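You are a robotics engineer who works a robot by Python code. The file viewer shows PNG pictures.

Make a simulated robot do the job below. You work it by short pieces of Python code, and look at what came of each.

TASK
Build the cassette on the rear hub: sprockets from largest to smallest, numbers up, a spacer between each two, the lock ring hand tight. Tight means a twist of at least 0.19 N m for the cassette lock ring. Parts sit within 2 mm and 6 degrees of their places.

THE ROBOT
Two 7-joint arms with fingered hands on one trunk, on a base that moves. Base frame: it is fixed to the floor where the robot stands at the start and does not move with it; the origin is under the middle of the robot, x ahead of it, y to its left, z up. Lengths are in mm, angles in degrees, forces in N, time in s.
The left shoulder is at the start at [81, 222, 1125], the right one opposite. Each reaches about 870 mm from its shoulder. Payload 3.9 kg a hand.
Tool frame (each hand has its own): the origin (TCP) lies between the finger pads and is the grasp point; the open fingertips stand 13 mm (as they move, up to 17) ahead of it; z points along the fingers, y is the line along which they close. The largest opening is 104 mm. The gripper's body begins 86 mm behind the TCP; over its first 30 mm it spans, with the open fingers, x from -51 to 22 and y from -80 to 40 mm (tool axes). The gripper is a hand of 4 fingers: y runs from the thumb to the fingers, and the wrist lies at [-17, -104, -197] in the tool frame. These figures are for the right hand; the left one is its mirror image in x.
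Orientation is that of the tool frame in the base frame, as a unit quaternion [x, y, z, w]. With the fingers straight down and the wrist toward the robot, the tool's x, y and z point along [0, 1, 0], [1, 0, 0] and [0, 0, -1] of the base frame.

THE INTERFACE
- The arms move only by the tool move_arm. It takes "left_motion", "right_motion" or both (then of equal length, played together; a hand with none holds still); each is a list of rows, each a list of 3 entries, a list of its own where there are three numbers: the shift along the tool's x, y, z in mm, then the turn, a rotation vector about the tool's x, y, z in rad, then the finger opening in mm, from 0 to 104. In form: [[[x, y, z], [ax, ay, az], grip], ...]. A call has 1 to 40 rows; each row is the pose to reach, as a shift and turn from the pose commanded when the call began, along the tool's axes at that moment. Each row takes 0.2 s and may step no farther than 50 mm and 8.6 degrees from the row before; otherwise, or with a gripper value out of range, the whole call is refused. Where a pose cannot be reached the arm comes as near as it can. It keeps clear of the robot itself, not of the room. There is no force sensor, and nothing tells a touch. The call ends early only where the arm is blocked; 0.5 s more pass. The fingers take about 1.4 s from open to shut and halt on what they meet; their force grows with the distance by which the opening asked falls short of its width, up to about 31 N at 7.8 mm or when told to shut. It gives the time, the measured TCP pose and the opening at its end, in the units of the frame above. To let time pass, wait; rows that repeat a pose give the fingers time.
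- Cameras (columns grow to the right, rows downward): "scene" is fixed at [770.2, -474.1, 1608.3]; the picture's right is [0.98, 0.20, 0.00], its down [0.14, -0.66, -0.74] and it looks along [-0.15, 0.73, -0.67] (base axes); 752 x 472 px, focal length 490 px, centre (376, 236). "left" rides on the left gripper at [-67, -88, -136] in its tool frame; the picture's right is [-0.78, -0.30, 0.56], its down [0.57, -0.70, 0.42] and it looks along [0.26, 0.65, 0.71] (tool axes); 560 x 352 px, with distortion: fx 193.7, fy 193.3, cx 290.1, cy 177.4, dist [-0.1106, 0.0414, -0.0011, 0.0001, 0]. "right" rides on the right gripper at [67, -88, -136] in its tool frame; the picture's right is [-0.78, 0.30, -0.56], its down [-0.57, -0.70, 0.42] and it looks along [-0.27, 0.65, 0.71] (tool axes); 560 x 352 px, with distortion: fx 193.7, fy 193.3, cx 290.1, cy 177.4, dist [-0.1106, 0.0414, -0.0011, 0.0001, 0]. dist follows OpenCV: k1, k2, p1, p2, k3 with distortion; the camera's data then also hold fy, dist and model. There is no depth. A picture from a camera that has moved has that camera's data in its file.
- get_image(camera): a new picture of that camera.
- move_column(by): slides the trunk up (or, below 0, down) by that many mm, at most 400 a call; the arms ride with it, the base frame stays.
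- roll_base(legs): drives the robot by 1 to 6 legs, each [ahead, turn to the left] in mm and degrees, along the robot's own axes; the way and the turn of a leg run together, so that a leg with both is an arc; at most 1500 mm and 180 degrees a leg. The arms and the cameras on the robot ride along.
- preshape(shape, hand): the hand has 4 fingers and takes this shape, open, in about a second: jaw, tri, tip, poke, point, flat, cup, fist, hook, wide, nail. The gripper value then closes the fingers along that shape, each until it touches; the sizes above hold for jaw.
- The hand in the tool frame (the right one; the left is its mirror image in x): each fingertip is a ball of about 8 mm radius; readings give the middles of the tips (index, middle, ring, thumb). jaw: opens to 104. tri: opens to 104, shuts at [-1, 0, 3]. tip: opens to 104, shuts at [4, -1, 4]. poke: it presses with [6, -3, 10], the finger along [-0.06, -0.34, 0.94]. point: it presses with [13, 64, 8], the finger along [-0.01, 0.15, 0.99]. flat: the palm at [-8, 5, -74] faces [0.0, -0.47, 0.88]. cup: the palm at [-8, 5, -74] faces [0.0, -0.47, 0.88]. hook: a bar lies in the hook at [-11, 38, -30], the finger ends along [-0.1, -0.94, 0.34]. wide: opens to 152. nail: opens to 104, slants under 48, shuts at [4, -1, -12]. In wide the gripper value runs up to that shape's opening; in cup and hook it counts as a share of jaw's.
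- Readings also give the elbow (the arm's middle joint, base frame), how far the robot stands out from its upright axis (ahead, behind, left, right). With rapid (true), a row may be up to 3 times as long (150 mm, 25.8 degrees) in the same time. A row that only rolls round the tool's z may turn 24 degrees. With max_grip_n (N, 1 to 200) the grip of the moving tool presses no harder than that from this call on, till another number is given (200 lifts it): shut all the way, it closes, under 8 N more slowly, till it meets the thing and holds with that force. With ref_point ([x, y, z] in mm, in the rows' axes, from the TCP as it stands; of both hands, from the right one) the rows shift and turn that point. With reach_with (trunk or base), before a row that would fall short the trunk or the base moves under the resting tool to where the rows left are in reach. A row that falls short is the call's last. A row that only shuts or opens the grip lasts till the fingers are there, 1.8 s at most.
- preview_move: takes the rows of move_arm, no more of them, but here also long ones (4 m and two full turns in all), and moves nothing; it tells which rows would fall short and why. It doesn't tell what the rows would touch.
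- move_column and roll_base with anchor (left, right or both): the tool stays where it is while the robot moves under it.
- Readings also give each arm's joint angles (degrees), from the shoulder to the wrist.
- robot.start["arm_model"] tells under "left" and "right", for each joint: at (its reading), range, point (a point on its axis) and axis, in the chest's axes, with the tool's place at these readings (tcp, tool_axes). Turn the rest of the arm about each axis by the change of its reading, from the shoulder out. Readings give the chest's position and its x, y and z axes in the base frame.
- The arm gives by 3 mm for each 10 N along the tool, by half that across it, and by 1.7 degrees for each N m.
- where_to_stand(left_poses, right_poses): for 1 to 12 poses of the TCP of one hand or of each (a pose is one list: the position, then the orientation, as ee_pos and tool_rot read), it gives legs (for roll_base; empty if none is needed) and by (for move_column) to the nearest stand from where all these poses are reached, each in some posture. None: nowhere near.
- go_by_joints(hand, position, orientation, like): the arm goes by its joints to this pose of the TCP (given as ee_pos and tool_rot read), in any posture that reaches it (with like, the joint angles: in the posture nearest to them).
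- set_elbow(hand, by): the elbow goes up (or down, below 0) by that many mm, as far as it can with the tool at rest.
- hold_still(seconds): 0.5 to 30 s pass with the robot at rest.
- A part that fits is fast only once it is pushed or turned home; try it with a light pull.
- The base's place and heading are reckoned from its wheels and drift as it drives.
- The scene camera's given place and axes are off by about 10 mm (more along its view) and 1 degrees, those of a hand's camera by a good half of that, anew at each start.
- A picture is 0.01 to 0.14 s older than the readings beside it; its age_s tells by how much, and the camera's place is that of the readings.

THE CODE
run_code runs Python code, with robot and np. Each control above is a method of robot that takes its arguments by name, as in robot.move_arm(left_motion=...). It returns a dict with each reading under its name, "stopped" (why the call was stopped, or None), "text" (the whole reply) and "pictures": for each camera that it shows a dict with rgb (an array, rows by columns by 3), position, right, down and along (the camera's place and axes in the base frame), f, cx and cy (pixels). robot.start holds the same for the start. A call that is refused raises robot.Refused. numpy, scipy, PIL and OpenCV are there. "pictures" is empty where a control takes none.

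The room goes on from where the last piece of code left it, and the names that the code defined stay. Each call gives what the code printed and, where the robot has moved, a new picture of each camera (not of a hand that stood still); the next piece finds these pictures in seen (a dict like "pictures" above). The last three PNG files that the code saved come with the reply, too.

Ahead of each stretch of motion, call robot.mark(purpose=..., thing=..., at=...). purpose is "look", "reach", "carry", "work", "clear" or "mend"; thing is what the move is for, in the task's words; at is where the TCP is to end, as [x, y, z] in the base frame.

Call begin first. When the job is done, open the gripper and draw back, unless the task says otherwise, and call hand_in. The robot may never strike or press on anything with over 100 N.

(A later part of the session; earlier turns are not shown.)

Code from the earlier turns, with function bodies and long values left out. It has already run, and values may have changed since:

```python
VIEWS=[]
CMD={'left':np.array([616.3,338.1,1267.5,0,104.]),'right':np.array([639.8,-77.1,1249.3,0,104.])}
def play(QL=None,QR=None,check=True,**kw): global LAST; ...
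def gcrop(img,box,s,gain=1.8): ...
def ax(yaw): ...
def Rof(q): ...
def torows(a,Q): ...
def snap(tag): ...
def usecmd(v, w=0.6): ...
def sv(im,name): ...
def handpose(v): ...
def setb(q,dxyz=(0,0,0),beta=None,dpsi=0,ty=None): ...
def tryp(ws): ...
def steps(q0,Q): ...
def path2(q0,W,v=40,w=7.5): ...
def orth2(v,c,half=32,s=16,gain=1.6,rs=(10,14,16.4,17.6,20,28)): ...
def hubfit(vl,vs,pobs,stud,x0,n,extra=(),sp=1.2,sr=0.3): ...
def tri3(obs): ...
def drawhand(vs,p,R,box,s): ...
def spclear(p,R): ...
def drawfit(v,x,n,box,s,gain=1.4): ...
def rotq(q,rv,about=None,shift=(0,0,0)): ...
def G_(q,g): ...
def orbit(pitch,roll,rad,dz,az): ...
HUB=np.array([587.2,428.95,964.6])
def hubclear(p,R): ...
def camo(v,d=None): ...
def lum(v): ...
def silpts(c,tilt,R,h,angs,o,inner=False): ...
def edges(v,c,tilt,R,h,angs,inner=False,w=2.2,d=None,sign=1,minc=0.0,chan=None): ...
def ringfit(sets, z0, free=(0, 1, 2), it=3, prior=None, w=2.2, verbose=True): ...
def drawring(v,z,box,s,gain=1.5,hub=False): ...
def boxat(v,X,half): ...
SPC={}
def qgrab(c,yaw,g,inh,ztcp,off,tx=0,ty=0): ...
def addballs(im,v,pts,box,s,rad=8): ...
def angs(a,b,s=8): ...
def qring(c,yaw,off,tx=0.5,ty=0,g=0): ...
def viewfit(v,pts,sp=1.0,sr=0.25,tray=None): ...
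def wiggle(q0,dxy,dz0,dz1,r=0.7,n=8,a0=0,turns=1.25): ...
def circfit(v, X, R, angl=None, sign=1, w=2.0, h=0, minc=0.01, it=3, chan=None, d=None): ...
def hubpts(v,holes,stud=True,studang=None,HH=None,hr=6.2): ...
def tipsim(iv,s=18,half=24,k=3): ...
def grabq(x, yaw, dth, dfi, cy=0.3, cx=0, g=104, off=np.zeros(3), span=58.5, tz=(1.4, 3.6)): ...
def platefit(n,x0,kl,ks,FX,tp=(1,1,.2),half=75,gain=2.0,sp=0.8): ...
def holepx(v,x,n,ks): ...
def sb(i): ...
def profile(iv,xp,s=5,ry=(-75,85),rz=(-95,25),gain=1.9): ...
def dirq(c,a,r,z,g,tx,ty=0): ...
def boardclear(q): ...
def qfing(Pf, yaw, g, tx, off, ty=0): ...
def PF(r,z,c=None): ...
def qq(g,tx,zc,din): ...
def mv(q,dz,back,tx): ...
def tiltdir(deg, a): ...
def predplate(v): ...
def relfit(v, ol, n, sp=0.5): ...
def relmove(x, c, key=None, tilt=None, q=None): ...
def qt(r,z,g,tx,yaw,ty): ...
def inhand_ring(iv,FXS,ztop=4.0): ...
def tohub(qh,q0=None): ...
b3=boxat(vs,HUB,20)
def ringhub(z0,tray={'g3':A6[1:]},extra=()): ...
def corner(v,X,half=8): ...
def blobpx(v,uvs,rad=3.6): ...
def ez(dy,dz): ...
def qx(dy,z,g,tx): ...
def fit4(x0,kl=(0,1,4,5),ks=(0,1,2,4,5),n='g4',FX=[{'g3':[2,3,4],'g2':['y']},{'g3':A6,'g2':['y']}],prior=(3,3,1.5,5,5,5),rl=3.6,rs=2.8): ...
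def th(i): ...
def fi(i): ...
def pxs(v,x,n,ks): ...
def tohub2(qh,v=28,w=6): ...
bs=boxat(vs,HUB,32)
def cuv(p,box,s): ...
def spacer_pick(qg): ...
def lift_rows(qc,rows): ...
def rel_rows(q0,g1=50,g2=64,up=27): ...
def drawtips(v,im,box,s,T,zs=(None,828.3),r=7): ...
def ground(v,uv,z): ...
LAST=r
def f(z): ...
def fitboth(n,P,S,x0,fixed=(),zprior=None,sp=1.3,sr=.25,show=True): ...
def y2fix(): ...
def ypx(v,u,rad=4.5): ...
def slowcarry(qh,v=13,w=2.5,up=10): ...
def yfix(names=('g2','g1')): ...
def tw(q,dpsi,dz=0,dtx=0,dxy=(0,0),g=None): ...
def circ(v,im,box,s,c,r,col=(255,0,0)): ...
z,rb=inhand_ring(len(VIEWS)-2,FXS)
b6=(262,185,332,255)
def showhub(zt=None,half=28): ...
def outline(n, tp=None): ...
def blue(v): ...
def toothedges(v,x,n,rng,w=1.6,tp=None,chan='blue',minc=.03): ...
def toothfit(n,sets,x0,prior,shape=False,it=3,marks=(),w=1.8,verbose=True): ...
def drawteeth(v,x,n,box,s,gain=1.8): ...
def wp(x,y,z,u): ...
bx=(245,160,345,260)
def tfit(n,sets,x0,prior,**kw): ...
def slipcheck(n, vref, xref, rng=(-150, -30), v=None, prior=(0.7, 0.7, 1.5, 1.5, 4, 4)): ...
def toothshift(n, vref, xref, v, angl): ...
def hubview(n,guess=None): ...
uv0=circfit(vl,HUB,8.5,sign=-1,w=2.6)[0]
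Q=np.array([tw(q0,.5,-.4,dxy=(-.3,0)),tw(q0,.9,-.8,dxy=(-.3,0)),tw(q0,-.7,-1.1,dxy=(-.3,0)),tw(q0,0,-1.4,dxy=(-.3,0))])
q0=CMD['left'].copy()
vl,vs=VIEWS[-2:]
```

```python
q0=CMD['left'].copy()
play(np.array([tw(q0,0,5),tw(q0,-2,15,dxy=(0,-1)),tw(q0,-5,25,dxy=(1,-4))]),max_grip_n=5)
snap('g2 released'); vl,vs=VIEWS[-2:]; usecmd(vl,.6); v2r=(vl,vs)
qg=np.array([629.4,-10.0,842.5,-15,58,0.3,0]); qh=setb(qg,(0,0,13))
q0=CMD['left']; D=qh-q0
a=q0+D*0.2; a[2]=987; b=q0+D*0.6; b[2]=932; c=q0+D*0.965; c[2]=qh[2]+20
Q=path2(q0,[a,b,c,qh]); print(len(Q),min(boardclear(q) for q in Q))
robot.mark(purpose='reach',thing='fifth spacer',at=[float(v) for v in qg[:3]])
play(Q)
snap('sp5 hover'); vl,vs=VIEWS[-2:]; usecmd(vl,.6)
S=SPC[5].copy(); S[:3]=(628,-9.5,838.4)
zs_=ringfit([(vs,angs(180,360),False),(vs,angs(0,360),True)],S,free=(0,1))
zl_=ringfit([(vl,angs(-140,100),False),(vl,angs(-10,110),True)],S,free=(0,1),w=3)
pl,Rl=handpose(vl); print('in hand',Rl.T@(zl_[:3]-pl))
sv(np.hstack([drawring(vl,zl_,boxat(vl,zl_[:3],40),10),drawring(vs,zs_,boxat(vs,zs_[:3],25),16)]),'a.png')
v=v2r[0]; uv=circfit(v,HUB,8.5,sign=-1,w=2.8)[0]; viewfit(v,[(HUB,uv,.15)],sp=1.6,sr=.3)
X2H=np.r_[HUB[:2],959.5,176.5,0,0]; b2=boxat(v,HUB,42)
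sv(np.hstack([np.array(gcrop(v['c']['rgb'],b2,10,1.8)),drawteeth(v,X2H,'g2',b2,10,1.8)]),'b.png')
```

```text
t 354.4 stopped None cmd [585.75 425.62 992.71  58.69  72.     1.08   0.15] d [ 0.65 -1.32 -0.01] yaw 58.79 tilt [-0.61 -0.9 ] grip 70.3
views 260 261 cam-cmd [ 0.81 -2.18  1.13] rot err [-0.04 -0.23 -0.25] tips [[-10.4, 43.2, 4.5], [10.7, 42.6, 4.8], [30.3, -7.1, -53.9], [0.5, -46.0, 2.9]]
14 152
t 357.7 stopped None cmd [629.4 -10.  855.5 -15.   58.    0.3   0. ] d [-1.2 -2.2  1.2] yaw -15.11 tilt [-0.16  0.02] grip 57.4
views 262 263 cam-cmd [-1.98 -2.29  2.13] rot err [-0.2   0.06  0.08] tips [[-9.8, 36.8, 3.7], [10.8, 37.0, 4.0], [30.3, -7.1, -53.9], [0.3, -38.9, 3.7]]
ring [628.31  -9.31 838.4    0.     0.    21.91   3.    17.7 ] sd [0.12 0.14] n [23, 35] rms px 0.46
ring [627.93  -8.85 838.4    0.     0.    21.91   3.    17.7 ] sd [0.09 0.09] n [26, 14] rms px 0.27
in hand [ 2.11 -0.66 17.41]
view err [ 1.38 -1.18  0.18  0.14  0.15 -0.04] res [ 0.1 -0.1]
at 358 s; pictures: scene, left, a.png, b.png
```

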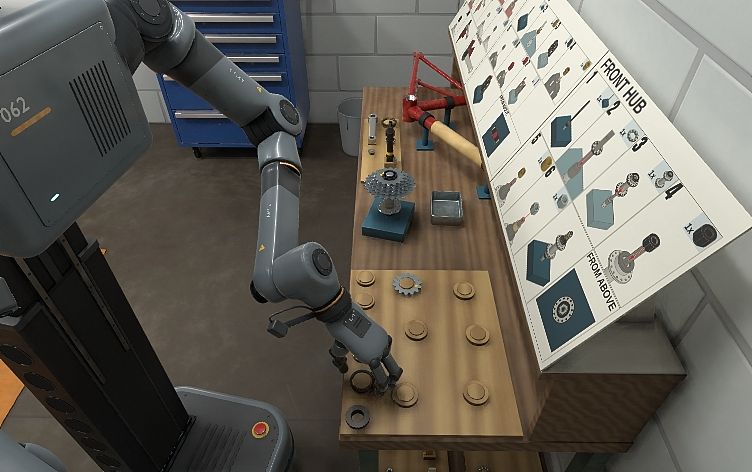

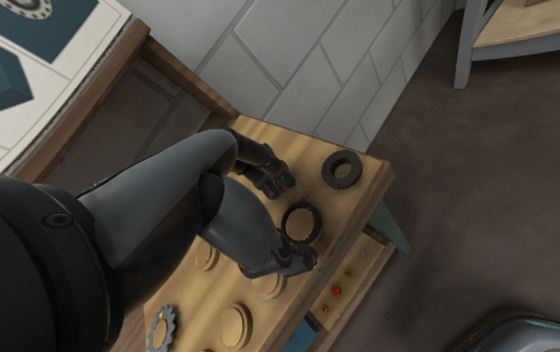

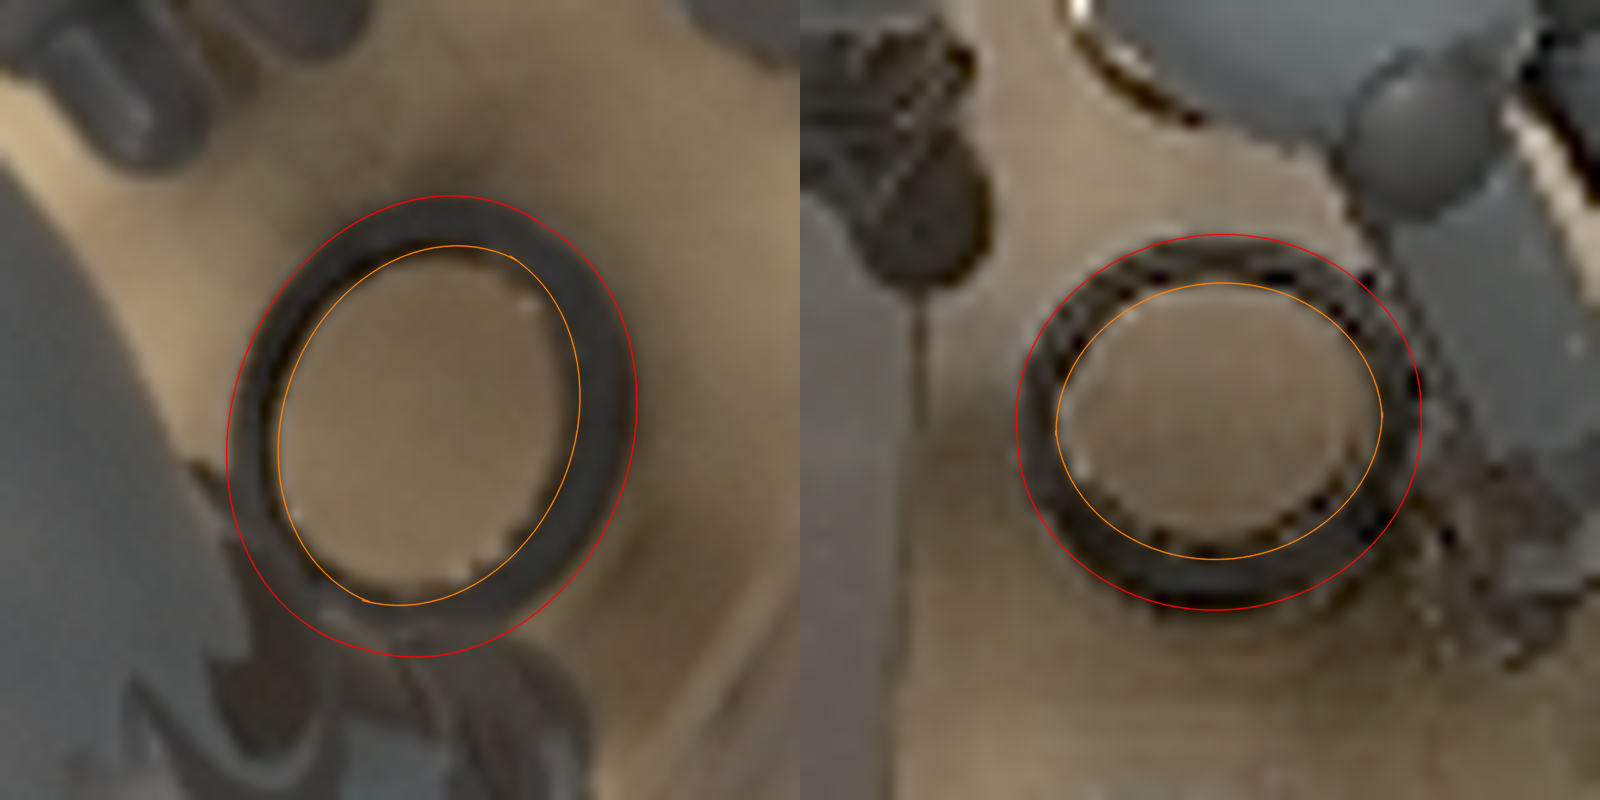

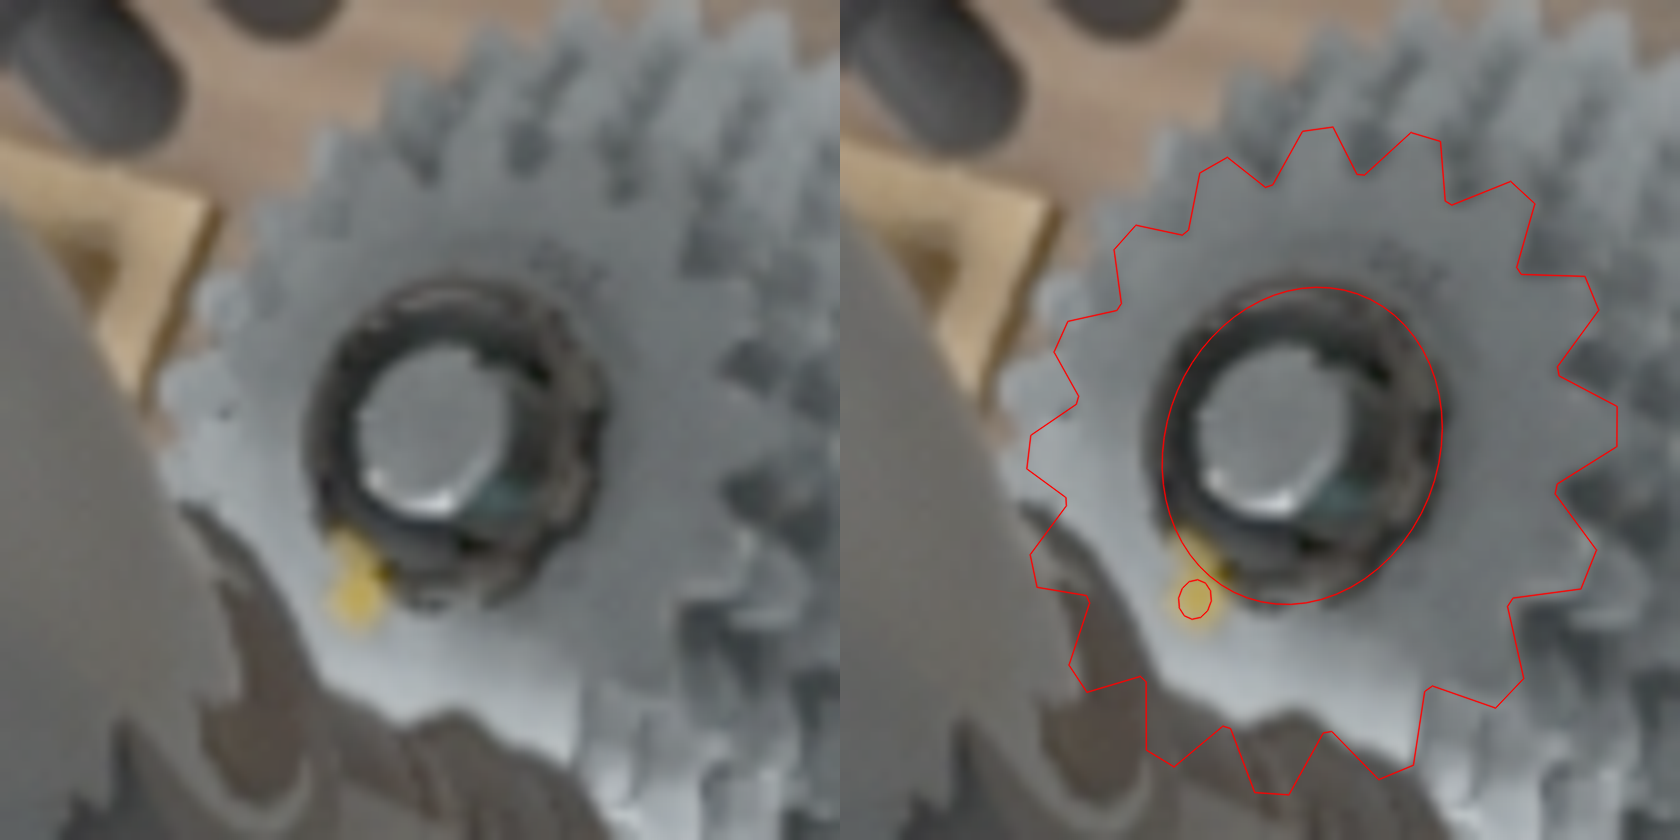

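```python
xh,yh=ax(-15)
qg=setb(qg,xh*1.3+yh*-0.4); qg[2]=842.4
qc=spacer_pick(qg)
if 32<LAST['left_grip_width']<40:
    robot.mark(purpose='carry',thing='fifth spacer',at=[589.0,427.0,971.5])
    play(lift_rows(qc,[(1,.4),(1.8,.9),(1.8,1.3),(1.8,3),(1.8,7),(1.8,13)]),max_grip_n=5)
snap('sp5 lifted'); vl,vs=VIEWS[-2:]; usecmd(vl,.6)
rb4=rb.copy()
z,rb=inhand_ring(len(VIEWS)-2,[{'g1':['y']},{'g1':['y']}])
sv(np.hstack([drawring(vl,z,b6,11),drawring(vs,z,boxat(vs,z[:3],24),16.05)[:770]]),'a.png')
sv(np.hstack([np.array(gcrop(VIEWS[i]['c']['rgb'],b6,8,2)) for i in (184,236,len(VIEWS)-2)]),'b.png')
```

```text
t 360.2 stopped None cmd [629.35  -8.64 842.4  -15.     0.     0.3    0.  ] d [ 1.15 -1.76  0.8 ] yaw -14.95 tilt [-0.09 -0.07] grip 35.3
tips [[-8.7, 22.0, 3.9], [10.9, 20.2, 4.0], [29.7, -6.8, -56.0], [0.4, -32.8, 2.5]]
t 361.8 stopped None cmd [631.09  -9.11 855.4  -15.     0.     0.3    0.  ] d [ 0.11  0.61 -0.2 ] yaw -14.95 tilt [-0.09 -0.07] grip 33.1
views 264 265 cam-cmd [-1.01  0.38 -1.06] rot err [-0.3   0.03  0.01] tips [[-8.7, 22.0, 3.9], [10.9, 20.2, 4.0], [30.0, -5.3, -61.3], [0.4, -32.8, 2.5]]
ring [627.54  -7.87 850.48   1.57  -2.25  21.7    2.5   17.5 ] sd [0.23 0.11 0.23 0.84 0.76] n [9, 20, 14, 18] rms px 0.37
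264 in hand [ 0.1  -2.56  4.5 ] normal [-2.   -1.78]
at 362 s; pictures: scene, left, a.png, b.png
```

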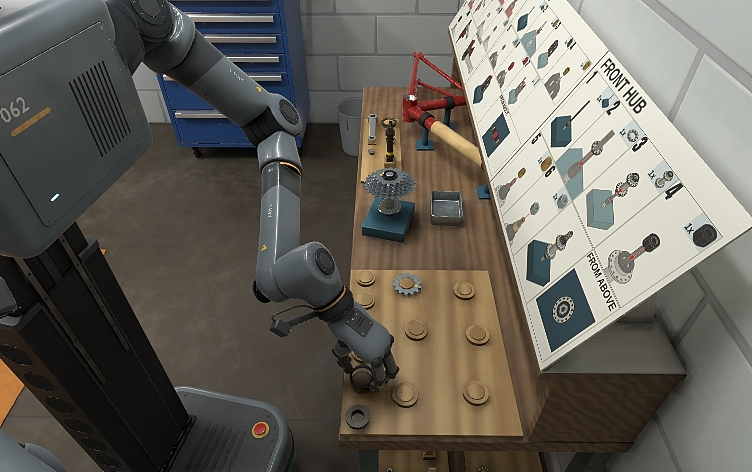

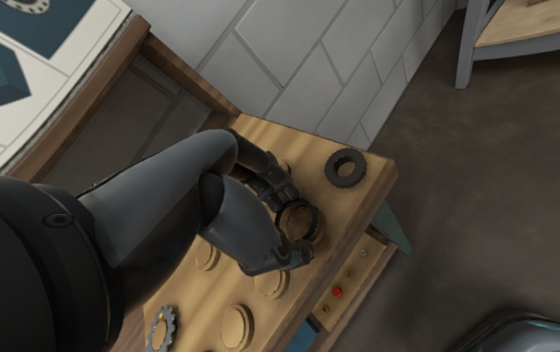

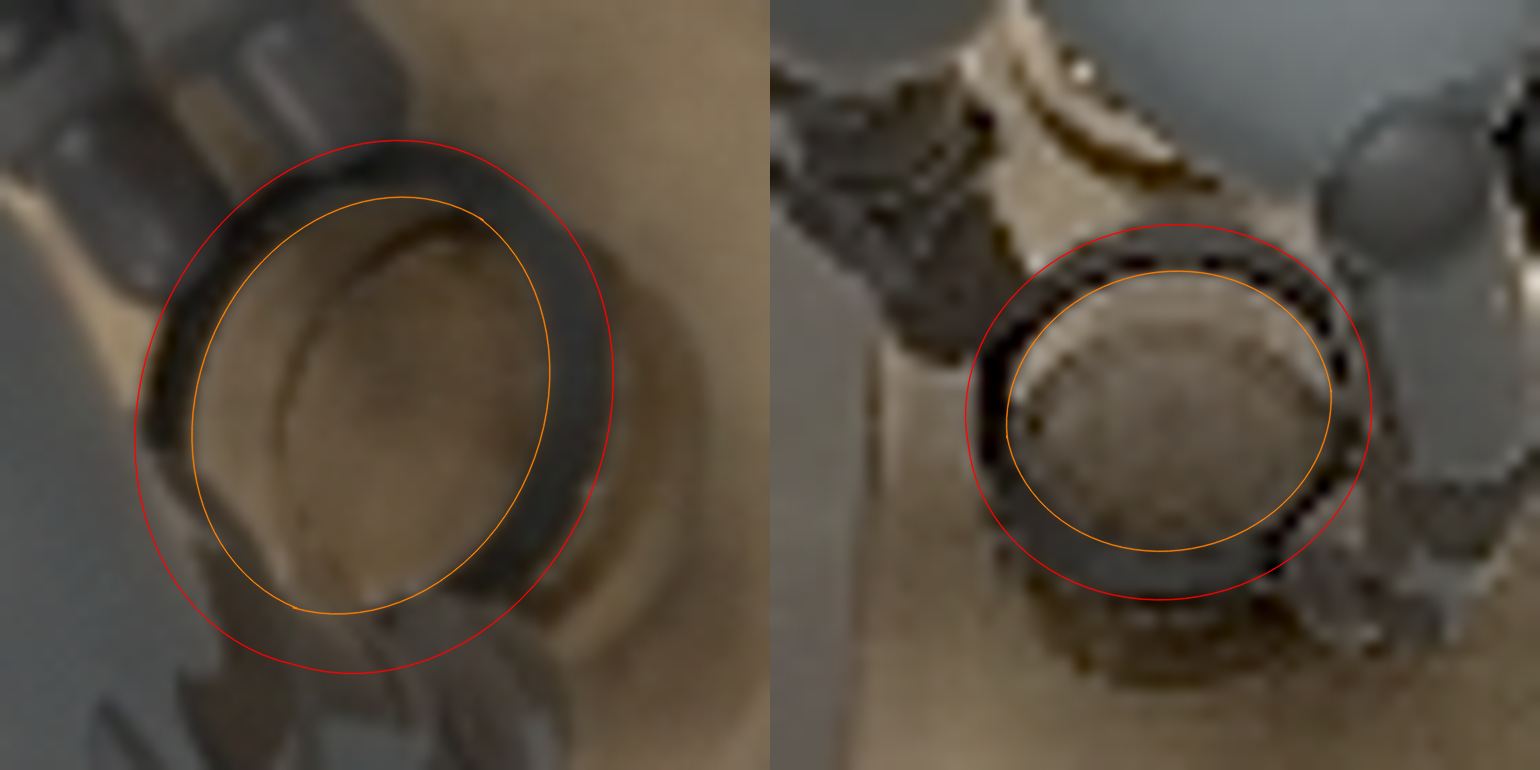

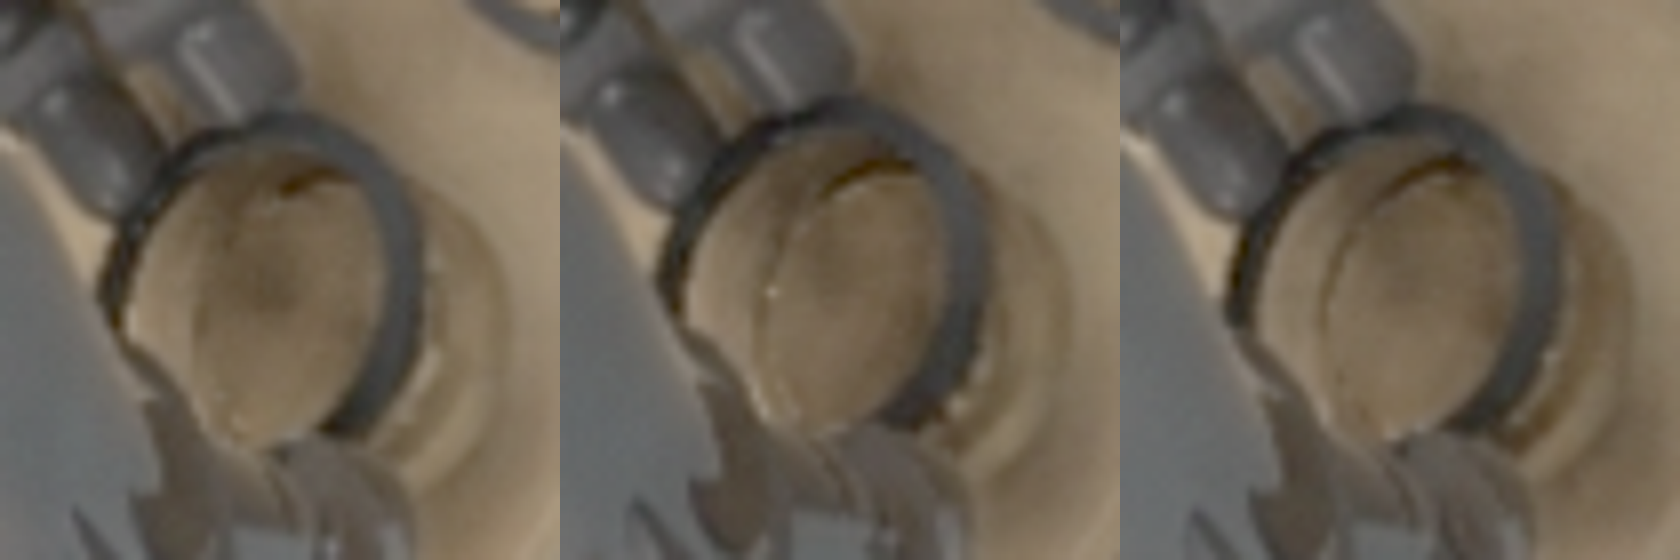

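```python
qh=np.array([588.95,427.18,973.45,-15,0,.8,-1.5]); p_=qh[:3]+Rof(qh)@rb4; qh[5:]=(1.5,-1.2); qh[:3]=p_-Rof(qh)@rb; qh[2]=973.8; print(qh)
q0=CMD['left']; D=qh-q0; L=np.linalg.norm(D[:2])
a=q0+D*0.04; a[2]=866; a2=q0+D*(1-215/L); a2[2]=885; b=q0+D*(1-125/L); b[2]=940; c=q0+D*(1-66/L); c[2]=qh[2]+7; d=q0+D*(1-10/L); d[2]=qh[2]+8
Q=path2(q0,[a,a2,b,c,d,qh],v=17); print(len(Q))
play(Q,max_grip_n=5)
snap('sp5 hub hover'); vl,vs=VIEWS[-2:]; usecmd(vl,.6)
zz=ringhub(z,tray={'g1':['y']})
b2=(268,192,328,252)
sv(np.hstack([np.array(gcrop(VIEWS[i]['c']['rgb'],b2,9,1.9)) for i in (238,240,len(VIEWS)-2)]),'b.png')
```

```text
[590.35 427.36 973.8  -15.     0.     1.5   -1.2 ]
30
t 368.4 stopped None cmd [590.35 427.36 973.8  -15.     0.     1.5   -1.2 ] d [-0.15  0.74 -1.3 ] yaw -14.96 tilt [-1.6  -0.36] grip 32.7
views 266 267 cam-cmd [-1.65 -0.16  0.99] rot err [0.11 0.34 0.02] tips [[-8.9, 20.8, 4.4], [10.9, 20.2, 4.0], [30.1, -4.7, -62.9], [0.4, -32.8, 2.5]]
view err [-1.21  0.21 -0.73  0.11  0.01  0.04] res [-0.2  0.1  0.6 -0.6]
true-cmd [-0.85  0.62  0.77]
pred [586.92 428.7  970.14]
ring [586.05 428.37 970.28   0.14  -1.91  21.7    2.5   17.5 ] sd [0.42 0.11 0.46 1.25 1.06] n [10, 9, 9, 14] rms px 0.21
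offset [-1.15 -0.58  5.68] in hand [-0.45 -3.32  4.39]
at 368 s; pictures: scene, left, a.png, b.png
```

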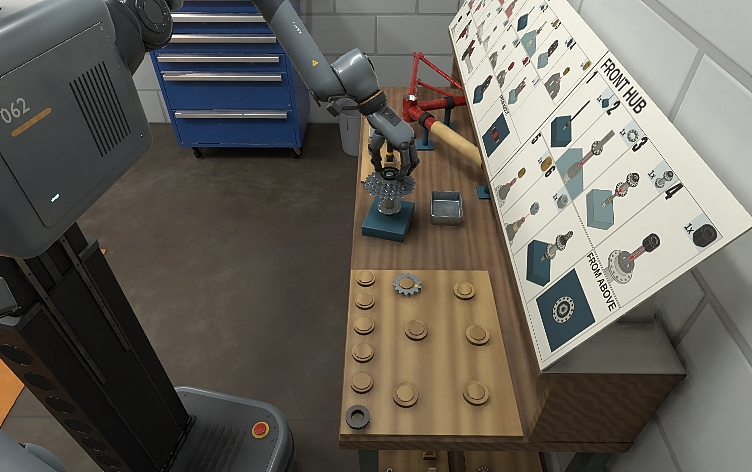

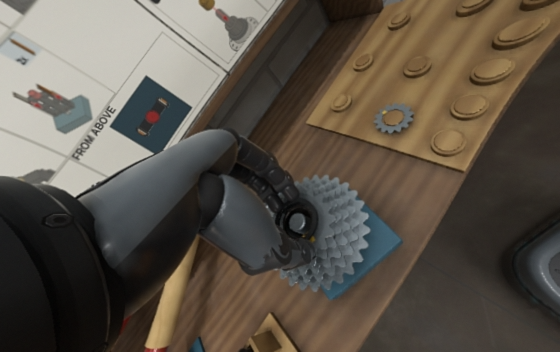

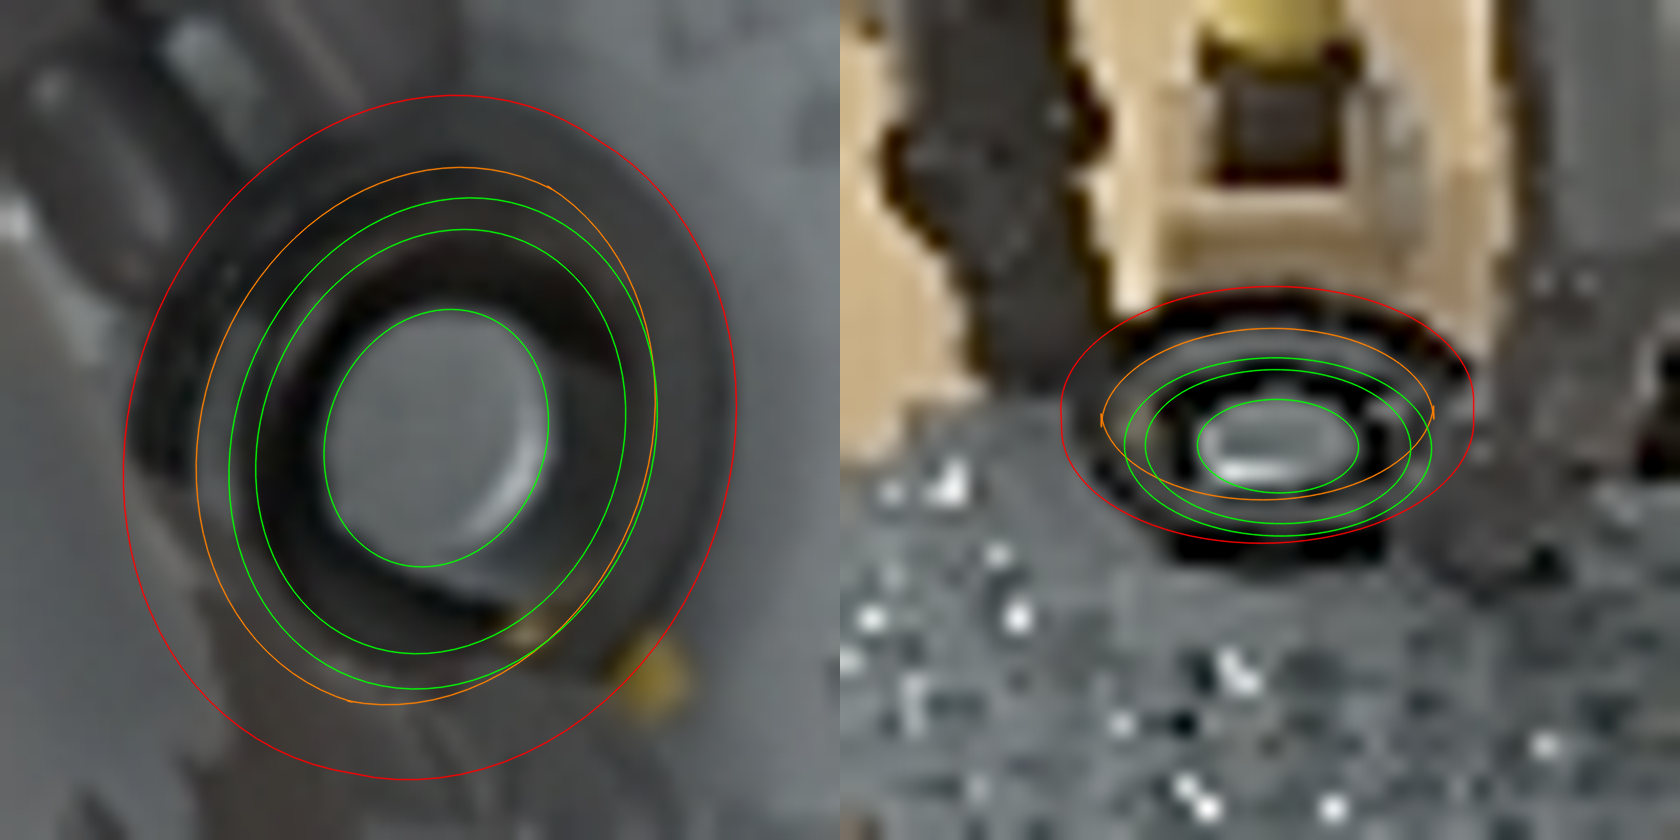

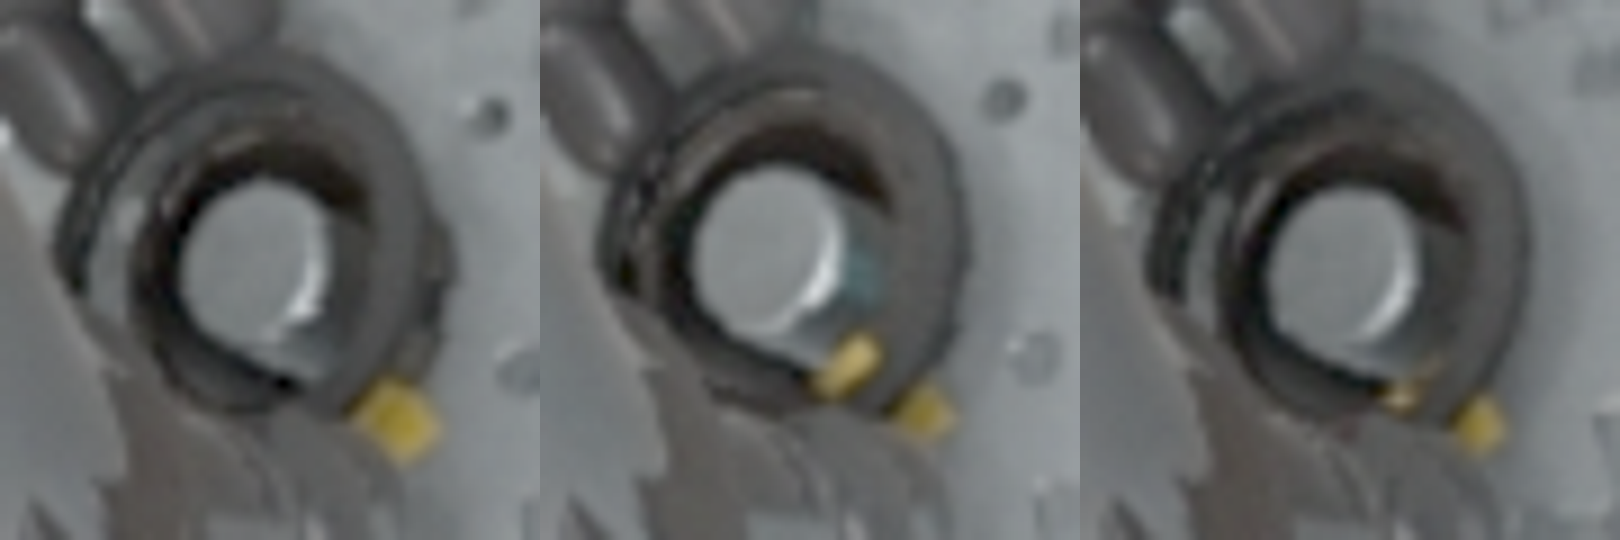

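```python
q0=CMD['left'].copy()
play(np.array([setb(q0,(.7,.5,-.5)),setb(q0,(.85,.6,-1.2)),setb(q0,(.85,.6,-1.7))]),max_grip_n=5)
snap('sp5 low'); vl,vs=VIEWS[-2:]; usecmd(vl,.6)
zz=ringhub(z,tray={'g1':['y']})
print(circfit(vl,HUB,8.5,sign=-1,w=2.6)[0]-circfit(VIEWS[266],HUB,8.5,sign=-1,w=2.6)[0])
sv(np.hstack([np.array(gcrop(VIEWS[i]['c']['rgb'],b2,14,1.9)) for i in (266,len(VIEWS)-2)]),'b.png')
```

```text
t 369.2 stopped None cmd [591.2  427.96 972.1  -15.     0.     1.5   -1.2 ] d [ 0.2  -0.26  0.6 ] yaw -14.97 tilt [-1.43 -0.96] grip 32.7
views 268 269 cam-cmd [-1.52 -1.55  1.7 ] rot err [-0.3  -0.11  0.03] tips [[-8.9, 20.8, 4.4], [10.9, 20.2, 4.0], [30.1, -4.7, -62.9], [0.4, -32.8, 2.5]]
view err [-1.2   0.13 -0.74  0.11  0.06  0.11] res [-0.2  0.1  0.9 -0.4]
true-cmd [-0.78 -0.02  1.26]
pred [587.87 428.63 968.92]
ring [586.94 428.33 969.15   0.64  -1.26  21.7    2.5   17.5 ] sd [0.42 0.1  0.41 1.14 1.05] n [11, 10, 9, 14] rms px 0.2
offset [-0.26 -0.62  4.55] in hand [-0.44 -3.38  4.29]
[-0.18  0.5 ]
at 369 s; pictures: scene, a.png, b.png
```

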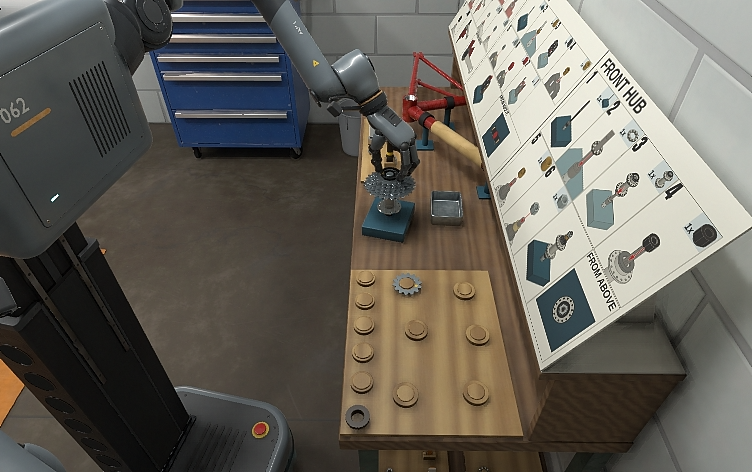

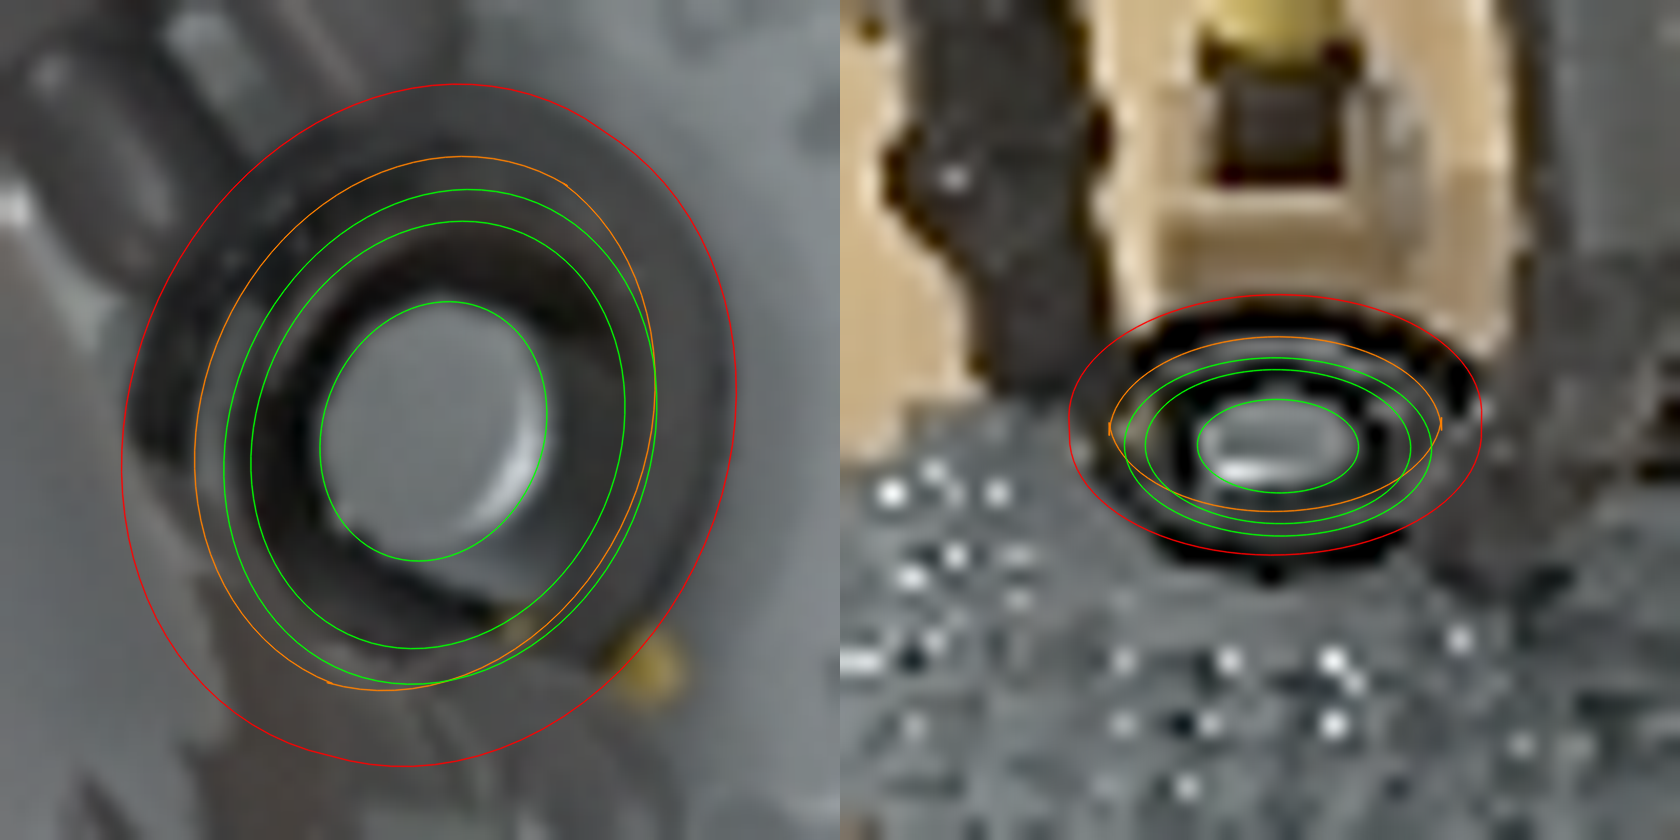

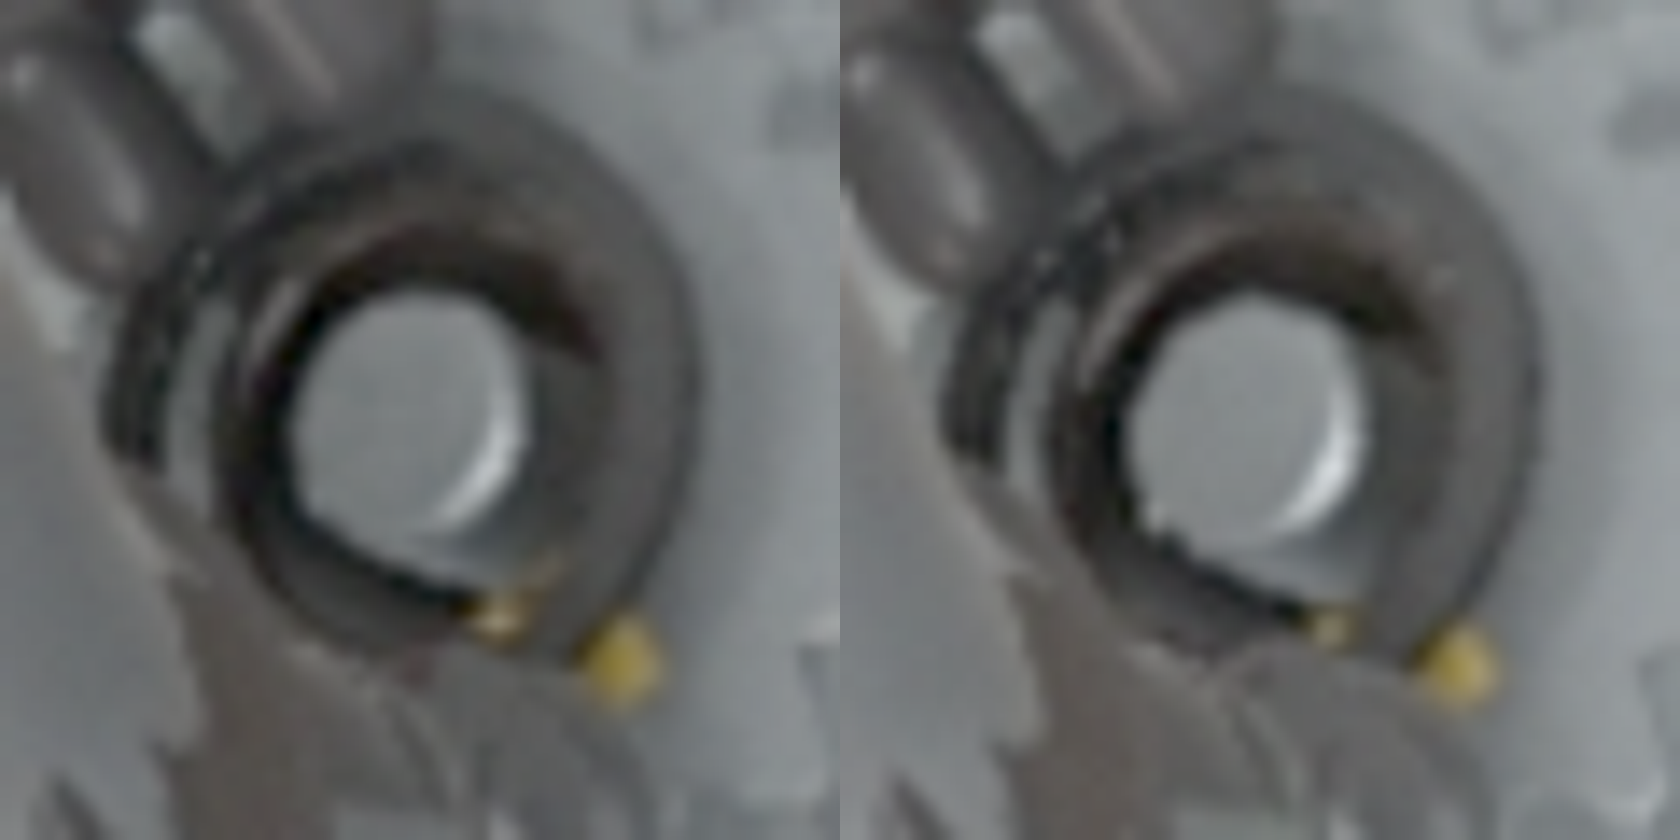

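```python
def ringxy(v,zt,tilt=(0,0)):
    z0=np.r_[HUB[:2],zt,tilt,21.7,2.5,17.5]
    return ringfit([(v,angs(-130,-40),False),(v,angs(20,70),False)],z0,free=(0,1),verbose=False)[:2]-HUB[:2]
for iv,zt in ((240,964.4),(238,970.8),(188,961.3),(186,970.7),(156,961.8),(154,971.4),(266,970.3),(268,969.15)):
    print(iv,VIEWS[iv]['tag'],ringxy(VIEWS[iv],zt))
```

```text
240 sp4 on [0.66 0.37]
238 sp4 hub hover [-0.07  0.04]
188 sp3 on [-0.55 -0.87]
186 sp3 hub hover [-0.25  1.83]
156 sp2 on [-2.14 -1.55]
154 sp2 hub hover [-0.01  1.11]
266 sp5 hub hover [-0.9 -0.6]
268 sp5 low [-0.15 -0.62]
at 369 s; pictures: none, as the robot has not moved
```

```python
q0=CMD['left'].copy(); q1=setb(q0,(0.15,.8,0))
play(np.array([setb(q0,(0.15,.9,.2)),q1,q1]),max_grip_n=5)
snap('sp5 low2'); vl,vs=VIEWS[-2:]; usecmd(vl,.6)
zz=ringhub(z,tray={'g1':['y']})
if np.hypot(zz[0]-HUB[0]+.1,zz[1]-HUB[1]+.05)<0.55:
    robot.mark(purpose='clear',thing='fifth spacer',at=[float(q1[0]),float(q1[1]),996.0])
    play(np.array([tw(q1,0,0,g=44),tw(q1,0,.8,g=50)]),max_grip_n=5)
    snap('sp5 open'); vl,vs=VIEWS[-2:]; usecmd(vl,.6); showhub((959.5,962.5))
```

```text
t 369.9 stopped None cmd [591.35 428.76 972.1  -15.     0.     1.5   -1.2 ] d [ 0.55 -1.36  1.1 ] yaw -14.97 tilt [-1.43 -0.96] grip 32.7
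views 270 271 cam-cmd [-1.39 -0.36  1.6 ] rot err [-0.23 -0.09 -0.04] tips [[-8.9, 20.8, 4.4], [10.9, 20.2, 4.0], [30.1, -4.7, -62.9], [0.4, -32.8, 2.5]]
view err [-0.97  0.25 -0.84  0.11  0.07  0.05] res [-0.2  0.1  0.7 -0.6]
true-cmd [-0.96 -0.1   1.21]
pred [587.83 429.34 968.87]
ring [587.19 429.27 969.07  -0.03  -0.9   21.7    2.5   17.5 ] sd [0.45 0.11 0.47 1.29 1.17] n [11, 9, 9, 14] rms px 0.22
offset [-0.01  0.32  4.47] in hand [-0.14 -3.16  4.31]
t 371.7 stopped None cmd [591.35 428.76 972.9  -15.    50.     1.5   -1.2 ] d [ 0.35 -0.26 -0.4 ] yaw -14.97 tilt [-1.52 -1.03] grip 52.4
views 272 273 cam-cmd [-1.45 -0.    0.14] rot err [-0.12 -0.09 -0.03] tips [[-9.8, 33.1, 3.7], [11.1, 34.8, 4.1], [29.5, -7.4, -55.2], [0.0, -34.8, 2.2]]
view err [-0.26  0.19 -0.04 -0.04 -0.05  0.01] res [-0.  0.]
at 372 s; pictures: scene, left, a.png
```

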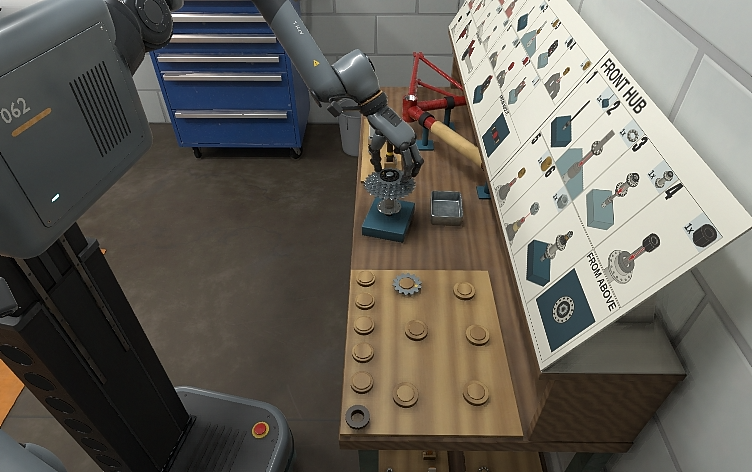

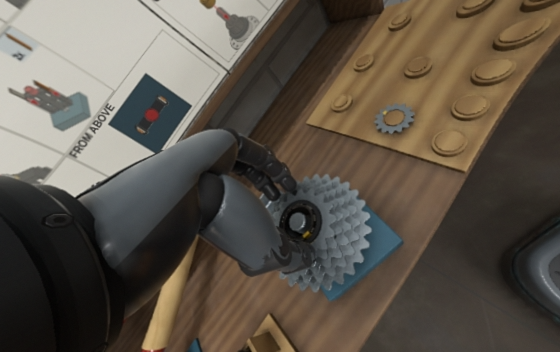

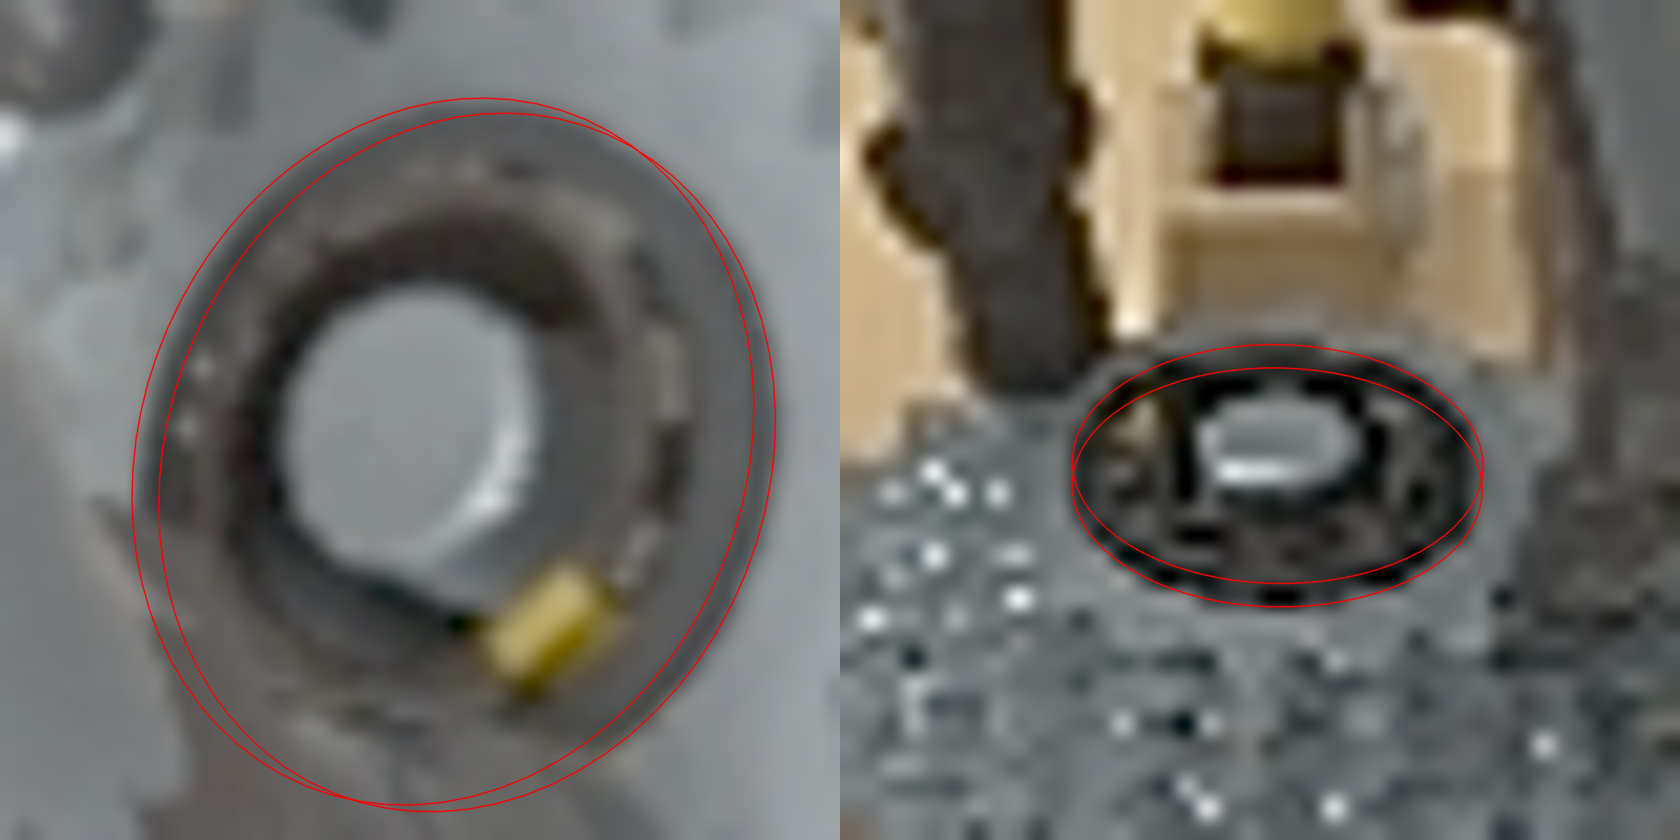

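```python
q0=CMD['left'].copy()
play(np.array([tw(q0,0,4,g=56),tw(q0,1,13,g=60),tw(q0,4,22,dxy=(1,-3),g=62)]),max_grip_n=5)
X1=np.r_[665.7,230.1,838.14,-7.6,0,0]
xs=tfit('g1',[(vs,(0,360))],X1,[3,3,.01,5,.01,.01]); X1[:2]=(X1[:2]+xs[:2])/2
qg=qgrab(X1,82.4,64,(0.2,2.5),841.6,np.array([1.6,-1.6,0.3]),tx=0.2); qh=setb(qg,(0,0,14)); print(qg)
q0=CMD['left']; D=qh-q0
a=q0+D*0.36; a[2]=992; b=q0+D*0.72; b[2]=935; c=q0+D*0.97; c[2]=qh[2]+18
Q=path2(q0,[a,b,c,qh]); print(len(Q),min(boardclear(q) for q in Q))
qp=np.array([587,432,972,-93.5,0,0,0.])
Qt=np.vstack([Q,path2(qh,[np.r_[660,240,880,40,0,0,0],np.r_[625,320,950,-30,0,0,0],np.r_[600,385,982,-70,0,0,0],qp],w=8)])
t=robot.preview_move(left_motion=torows(q0,Qt[::2]))['text']; print(t)
robot.mark(purpose='reach',thing='smallest sprocket',at=[float(v) for v in qg[:3]])
if 'fall short' not in t:
    play(Q,max_grip_n=5)
    snap('g1 hover'); vl,vs=VIEWS[-2:]; usecmd(vl,.6); print(LAST['left_joint angles'])
    sv(np.hstack([drawteeth(vl,X1,'g1',bx,8),drawteeth(vs,X1,'g1',boxat(vs,X1[:3],40),10,1.3)]),'a.png')
```

```text
t 372.7 stopped None cmd [592.35 425.76 994.9  -11.    62.     1.5   -1.2 ] d [-1.25 -0.26  1.4 ] yaw -11.14 tilt [-1.55 -0.83] grip 62.1
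teeth [665.9  230.94 837.24  -7.39   0.     0.  ] sd [0.18 0.19 0.01 0.35 0.01 0.01] n [82] rms 0.38 
[664.07 229.62 841.3   82.4   64.     0.2    0.  ]
15 104
every row is in reach
left fingertips at the last pose, as now bent (base frame): [[575.0, 395.0, 968.0], [596.0, 393.0, 968.0], [617.0, 437.0, 1026.0], [589.0, 471.0, 969.0]]
t 376.1 stopped None cmd [664.07 229.62 855.3   82.4   64.     0.2    0.  ] d [ 1.33 -0.52  0.4 ] yaw 82.55 tilt [-0.02 -0.34] grip 64.5
views 274 275 cam-cmd [ 1.61 -2.77  1.56] rot err [ 0.35 -0.18  0.  ] tips [[-10.3, 38.8, 4.7], [11.1, 38.4, 3.7], [30.3, -7.3, -54.4], [0.2, -40.2, 2.5]]
[34.7, 37.5, -66.0, 89.2, 25.5, -101.5, 140.6]
at 376 s; pictures: scene, left, a.png
```

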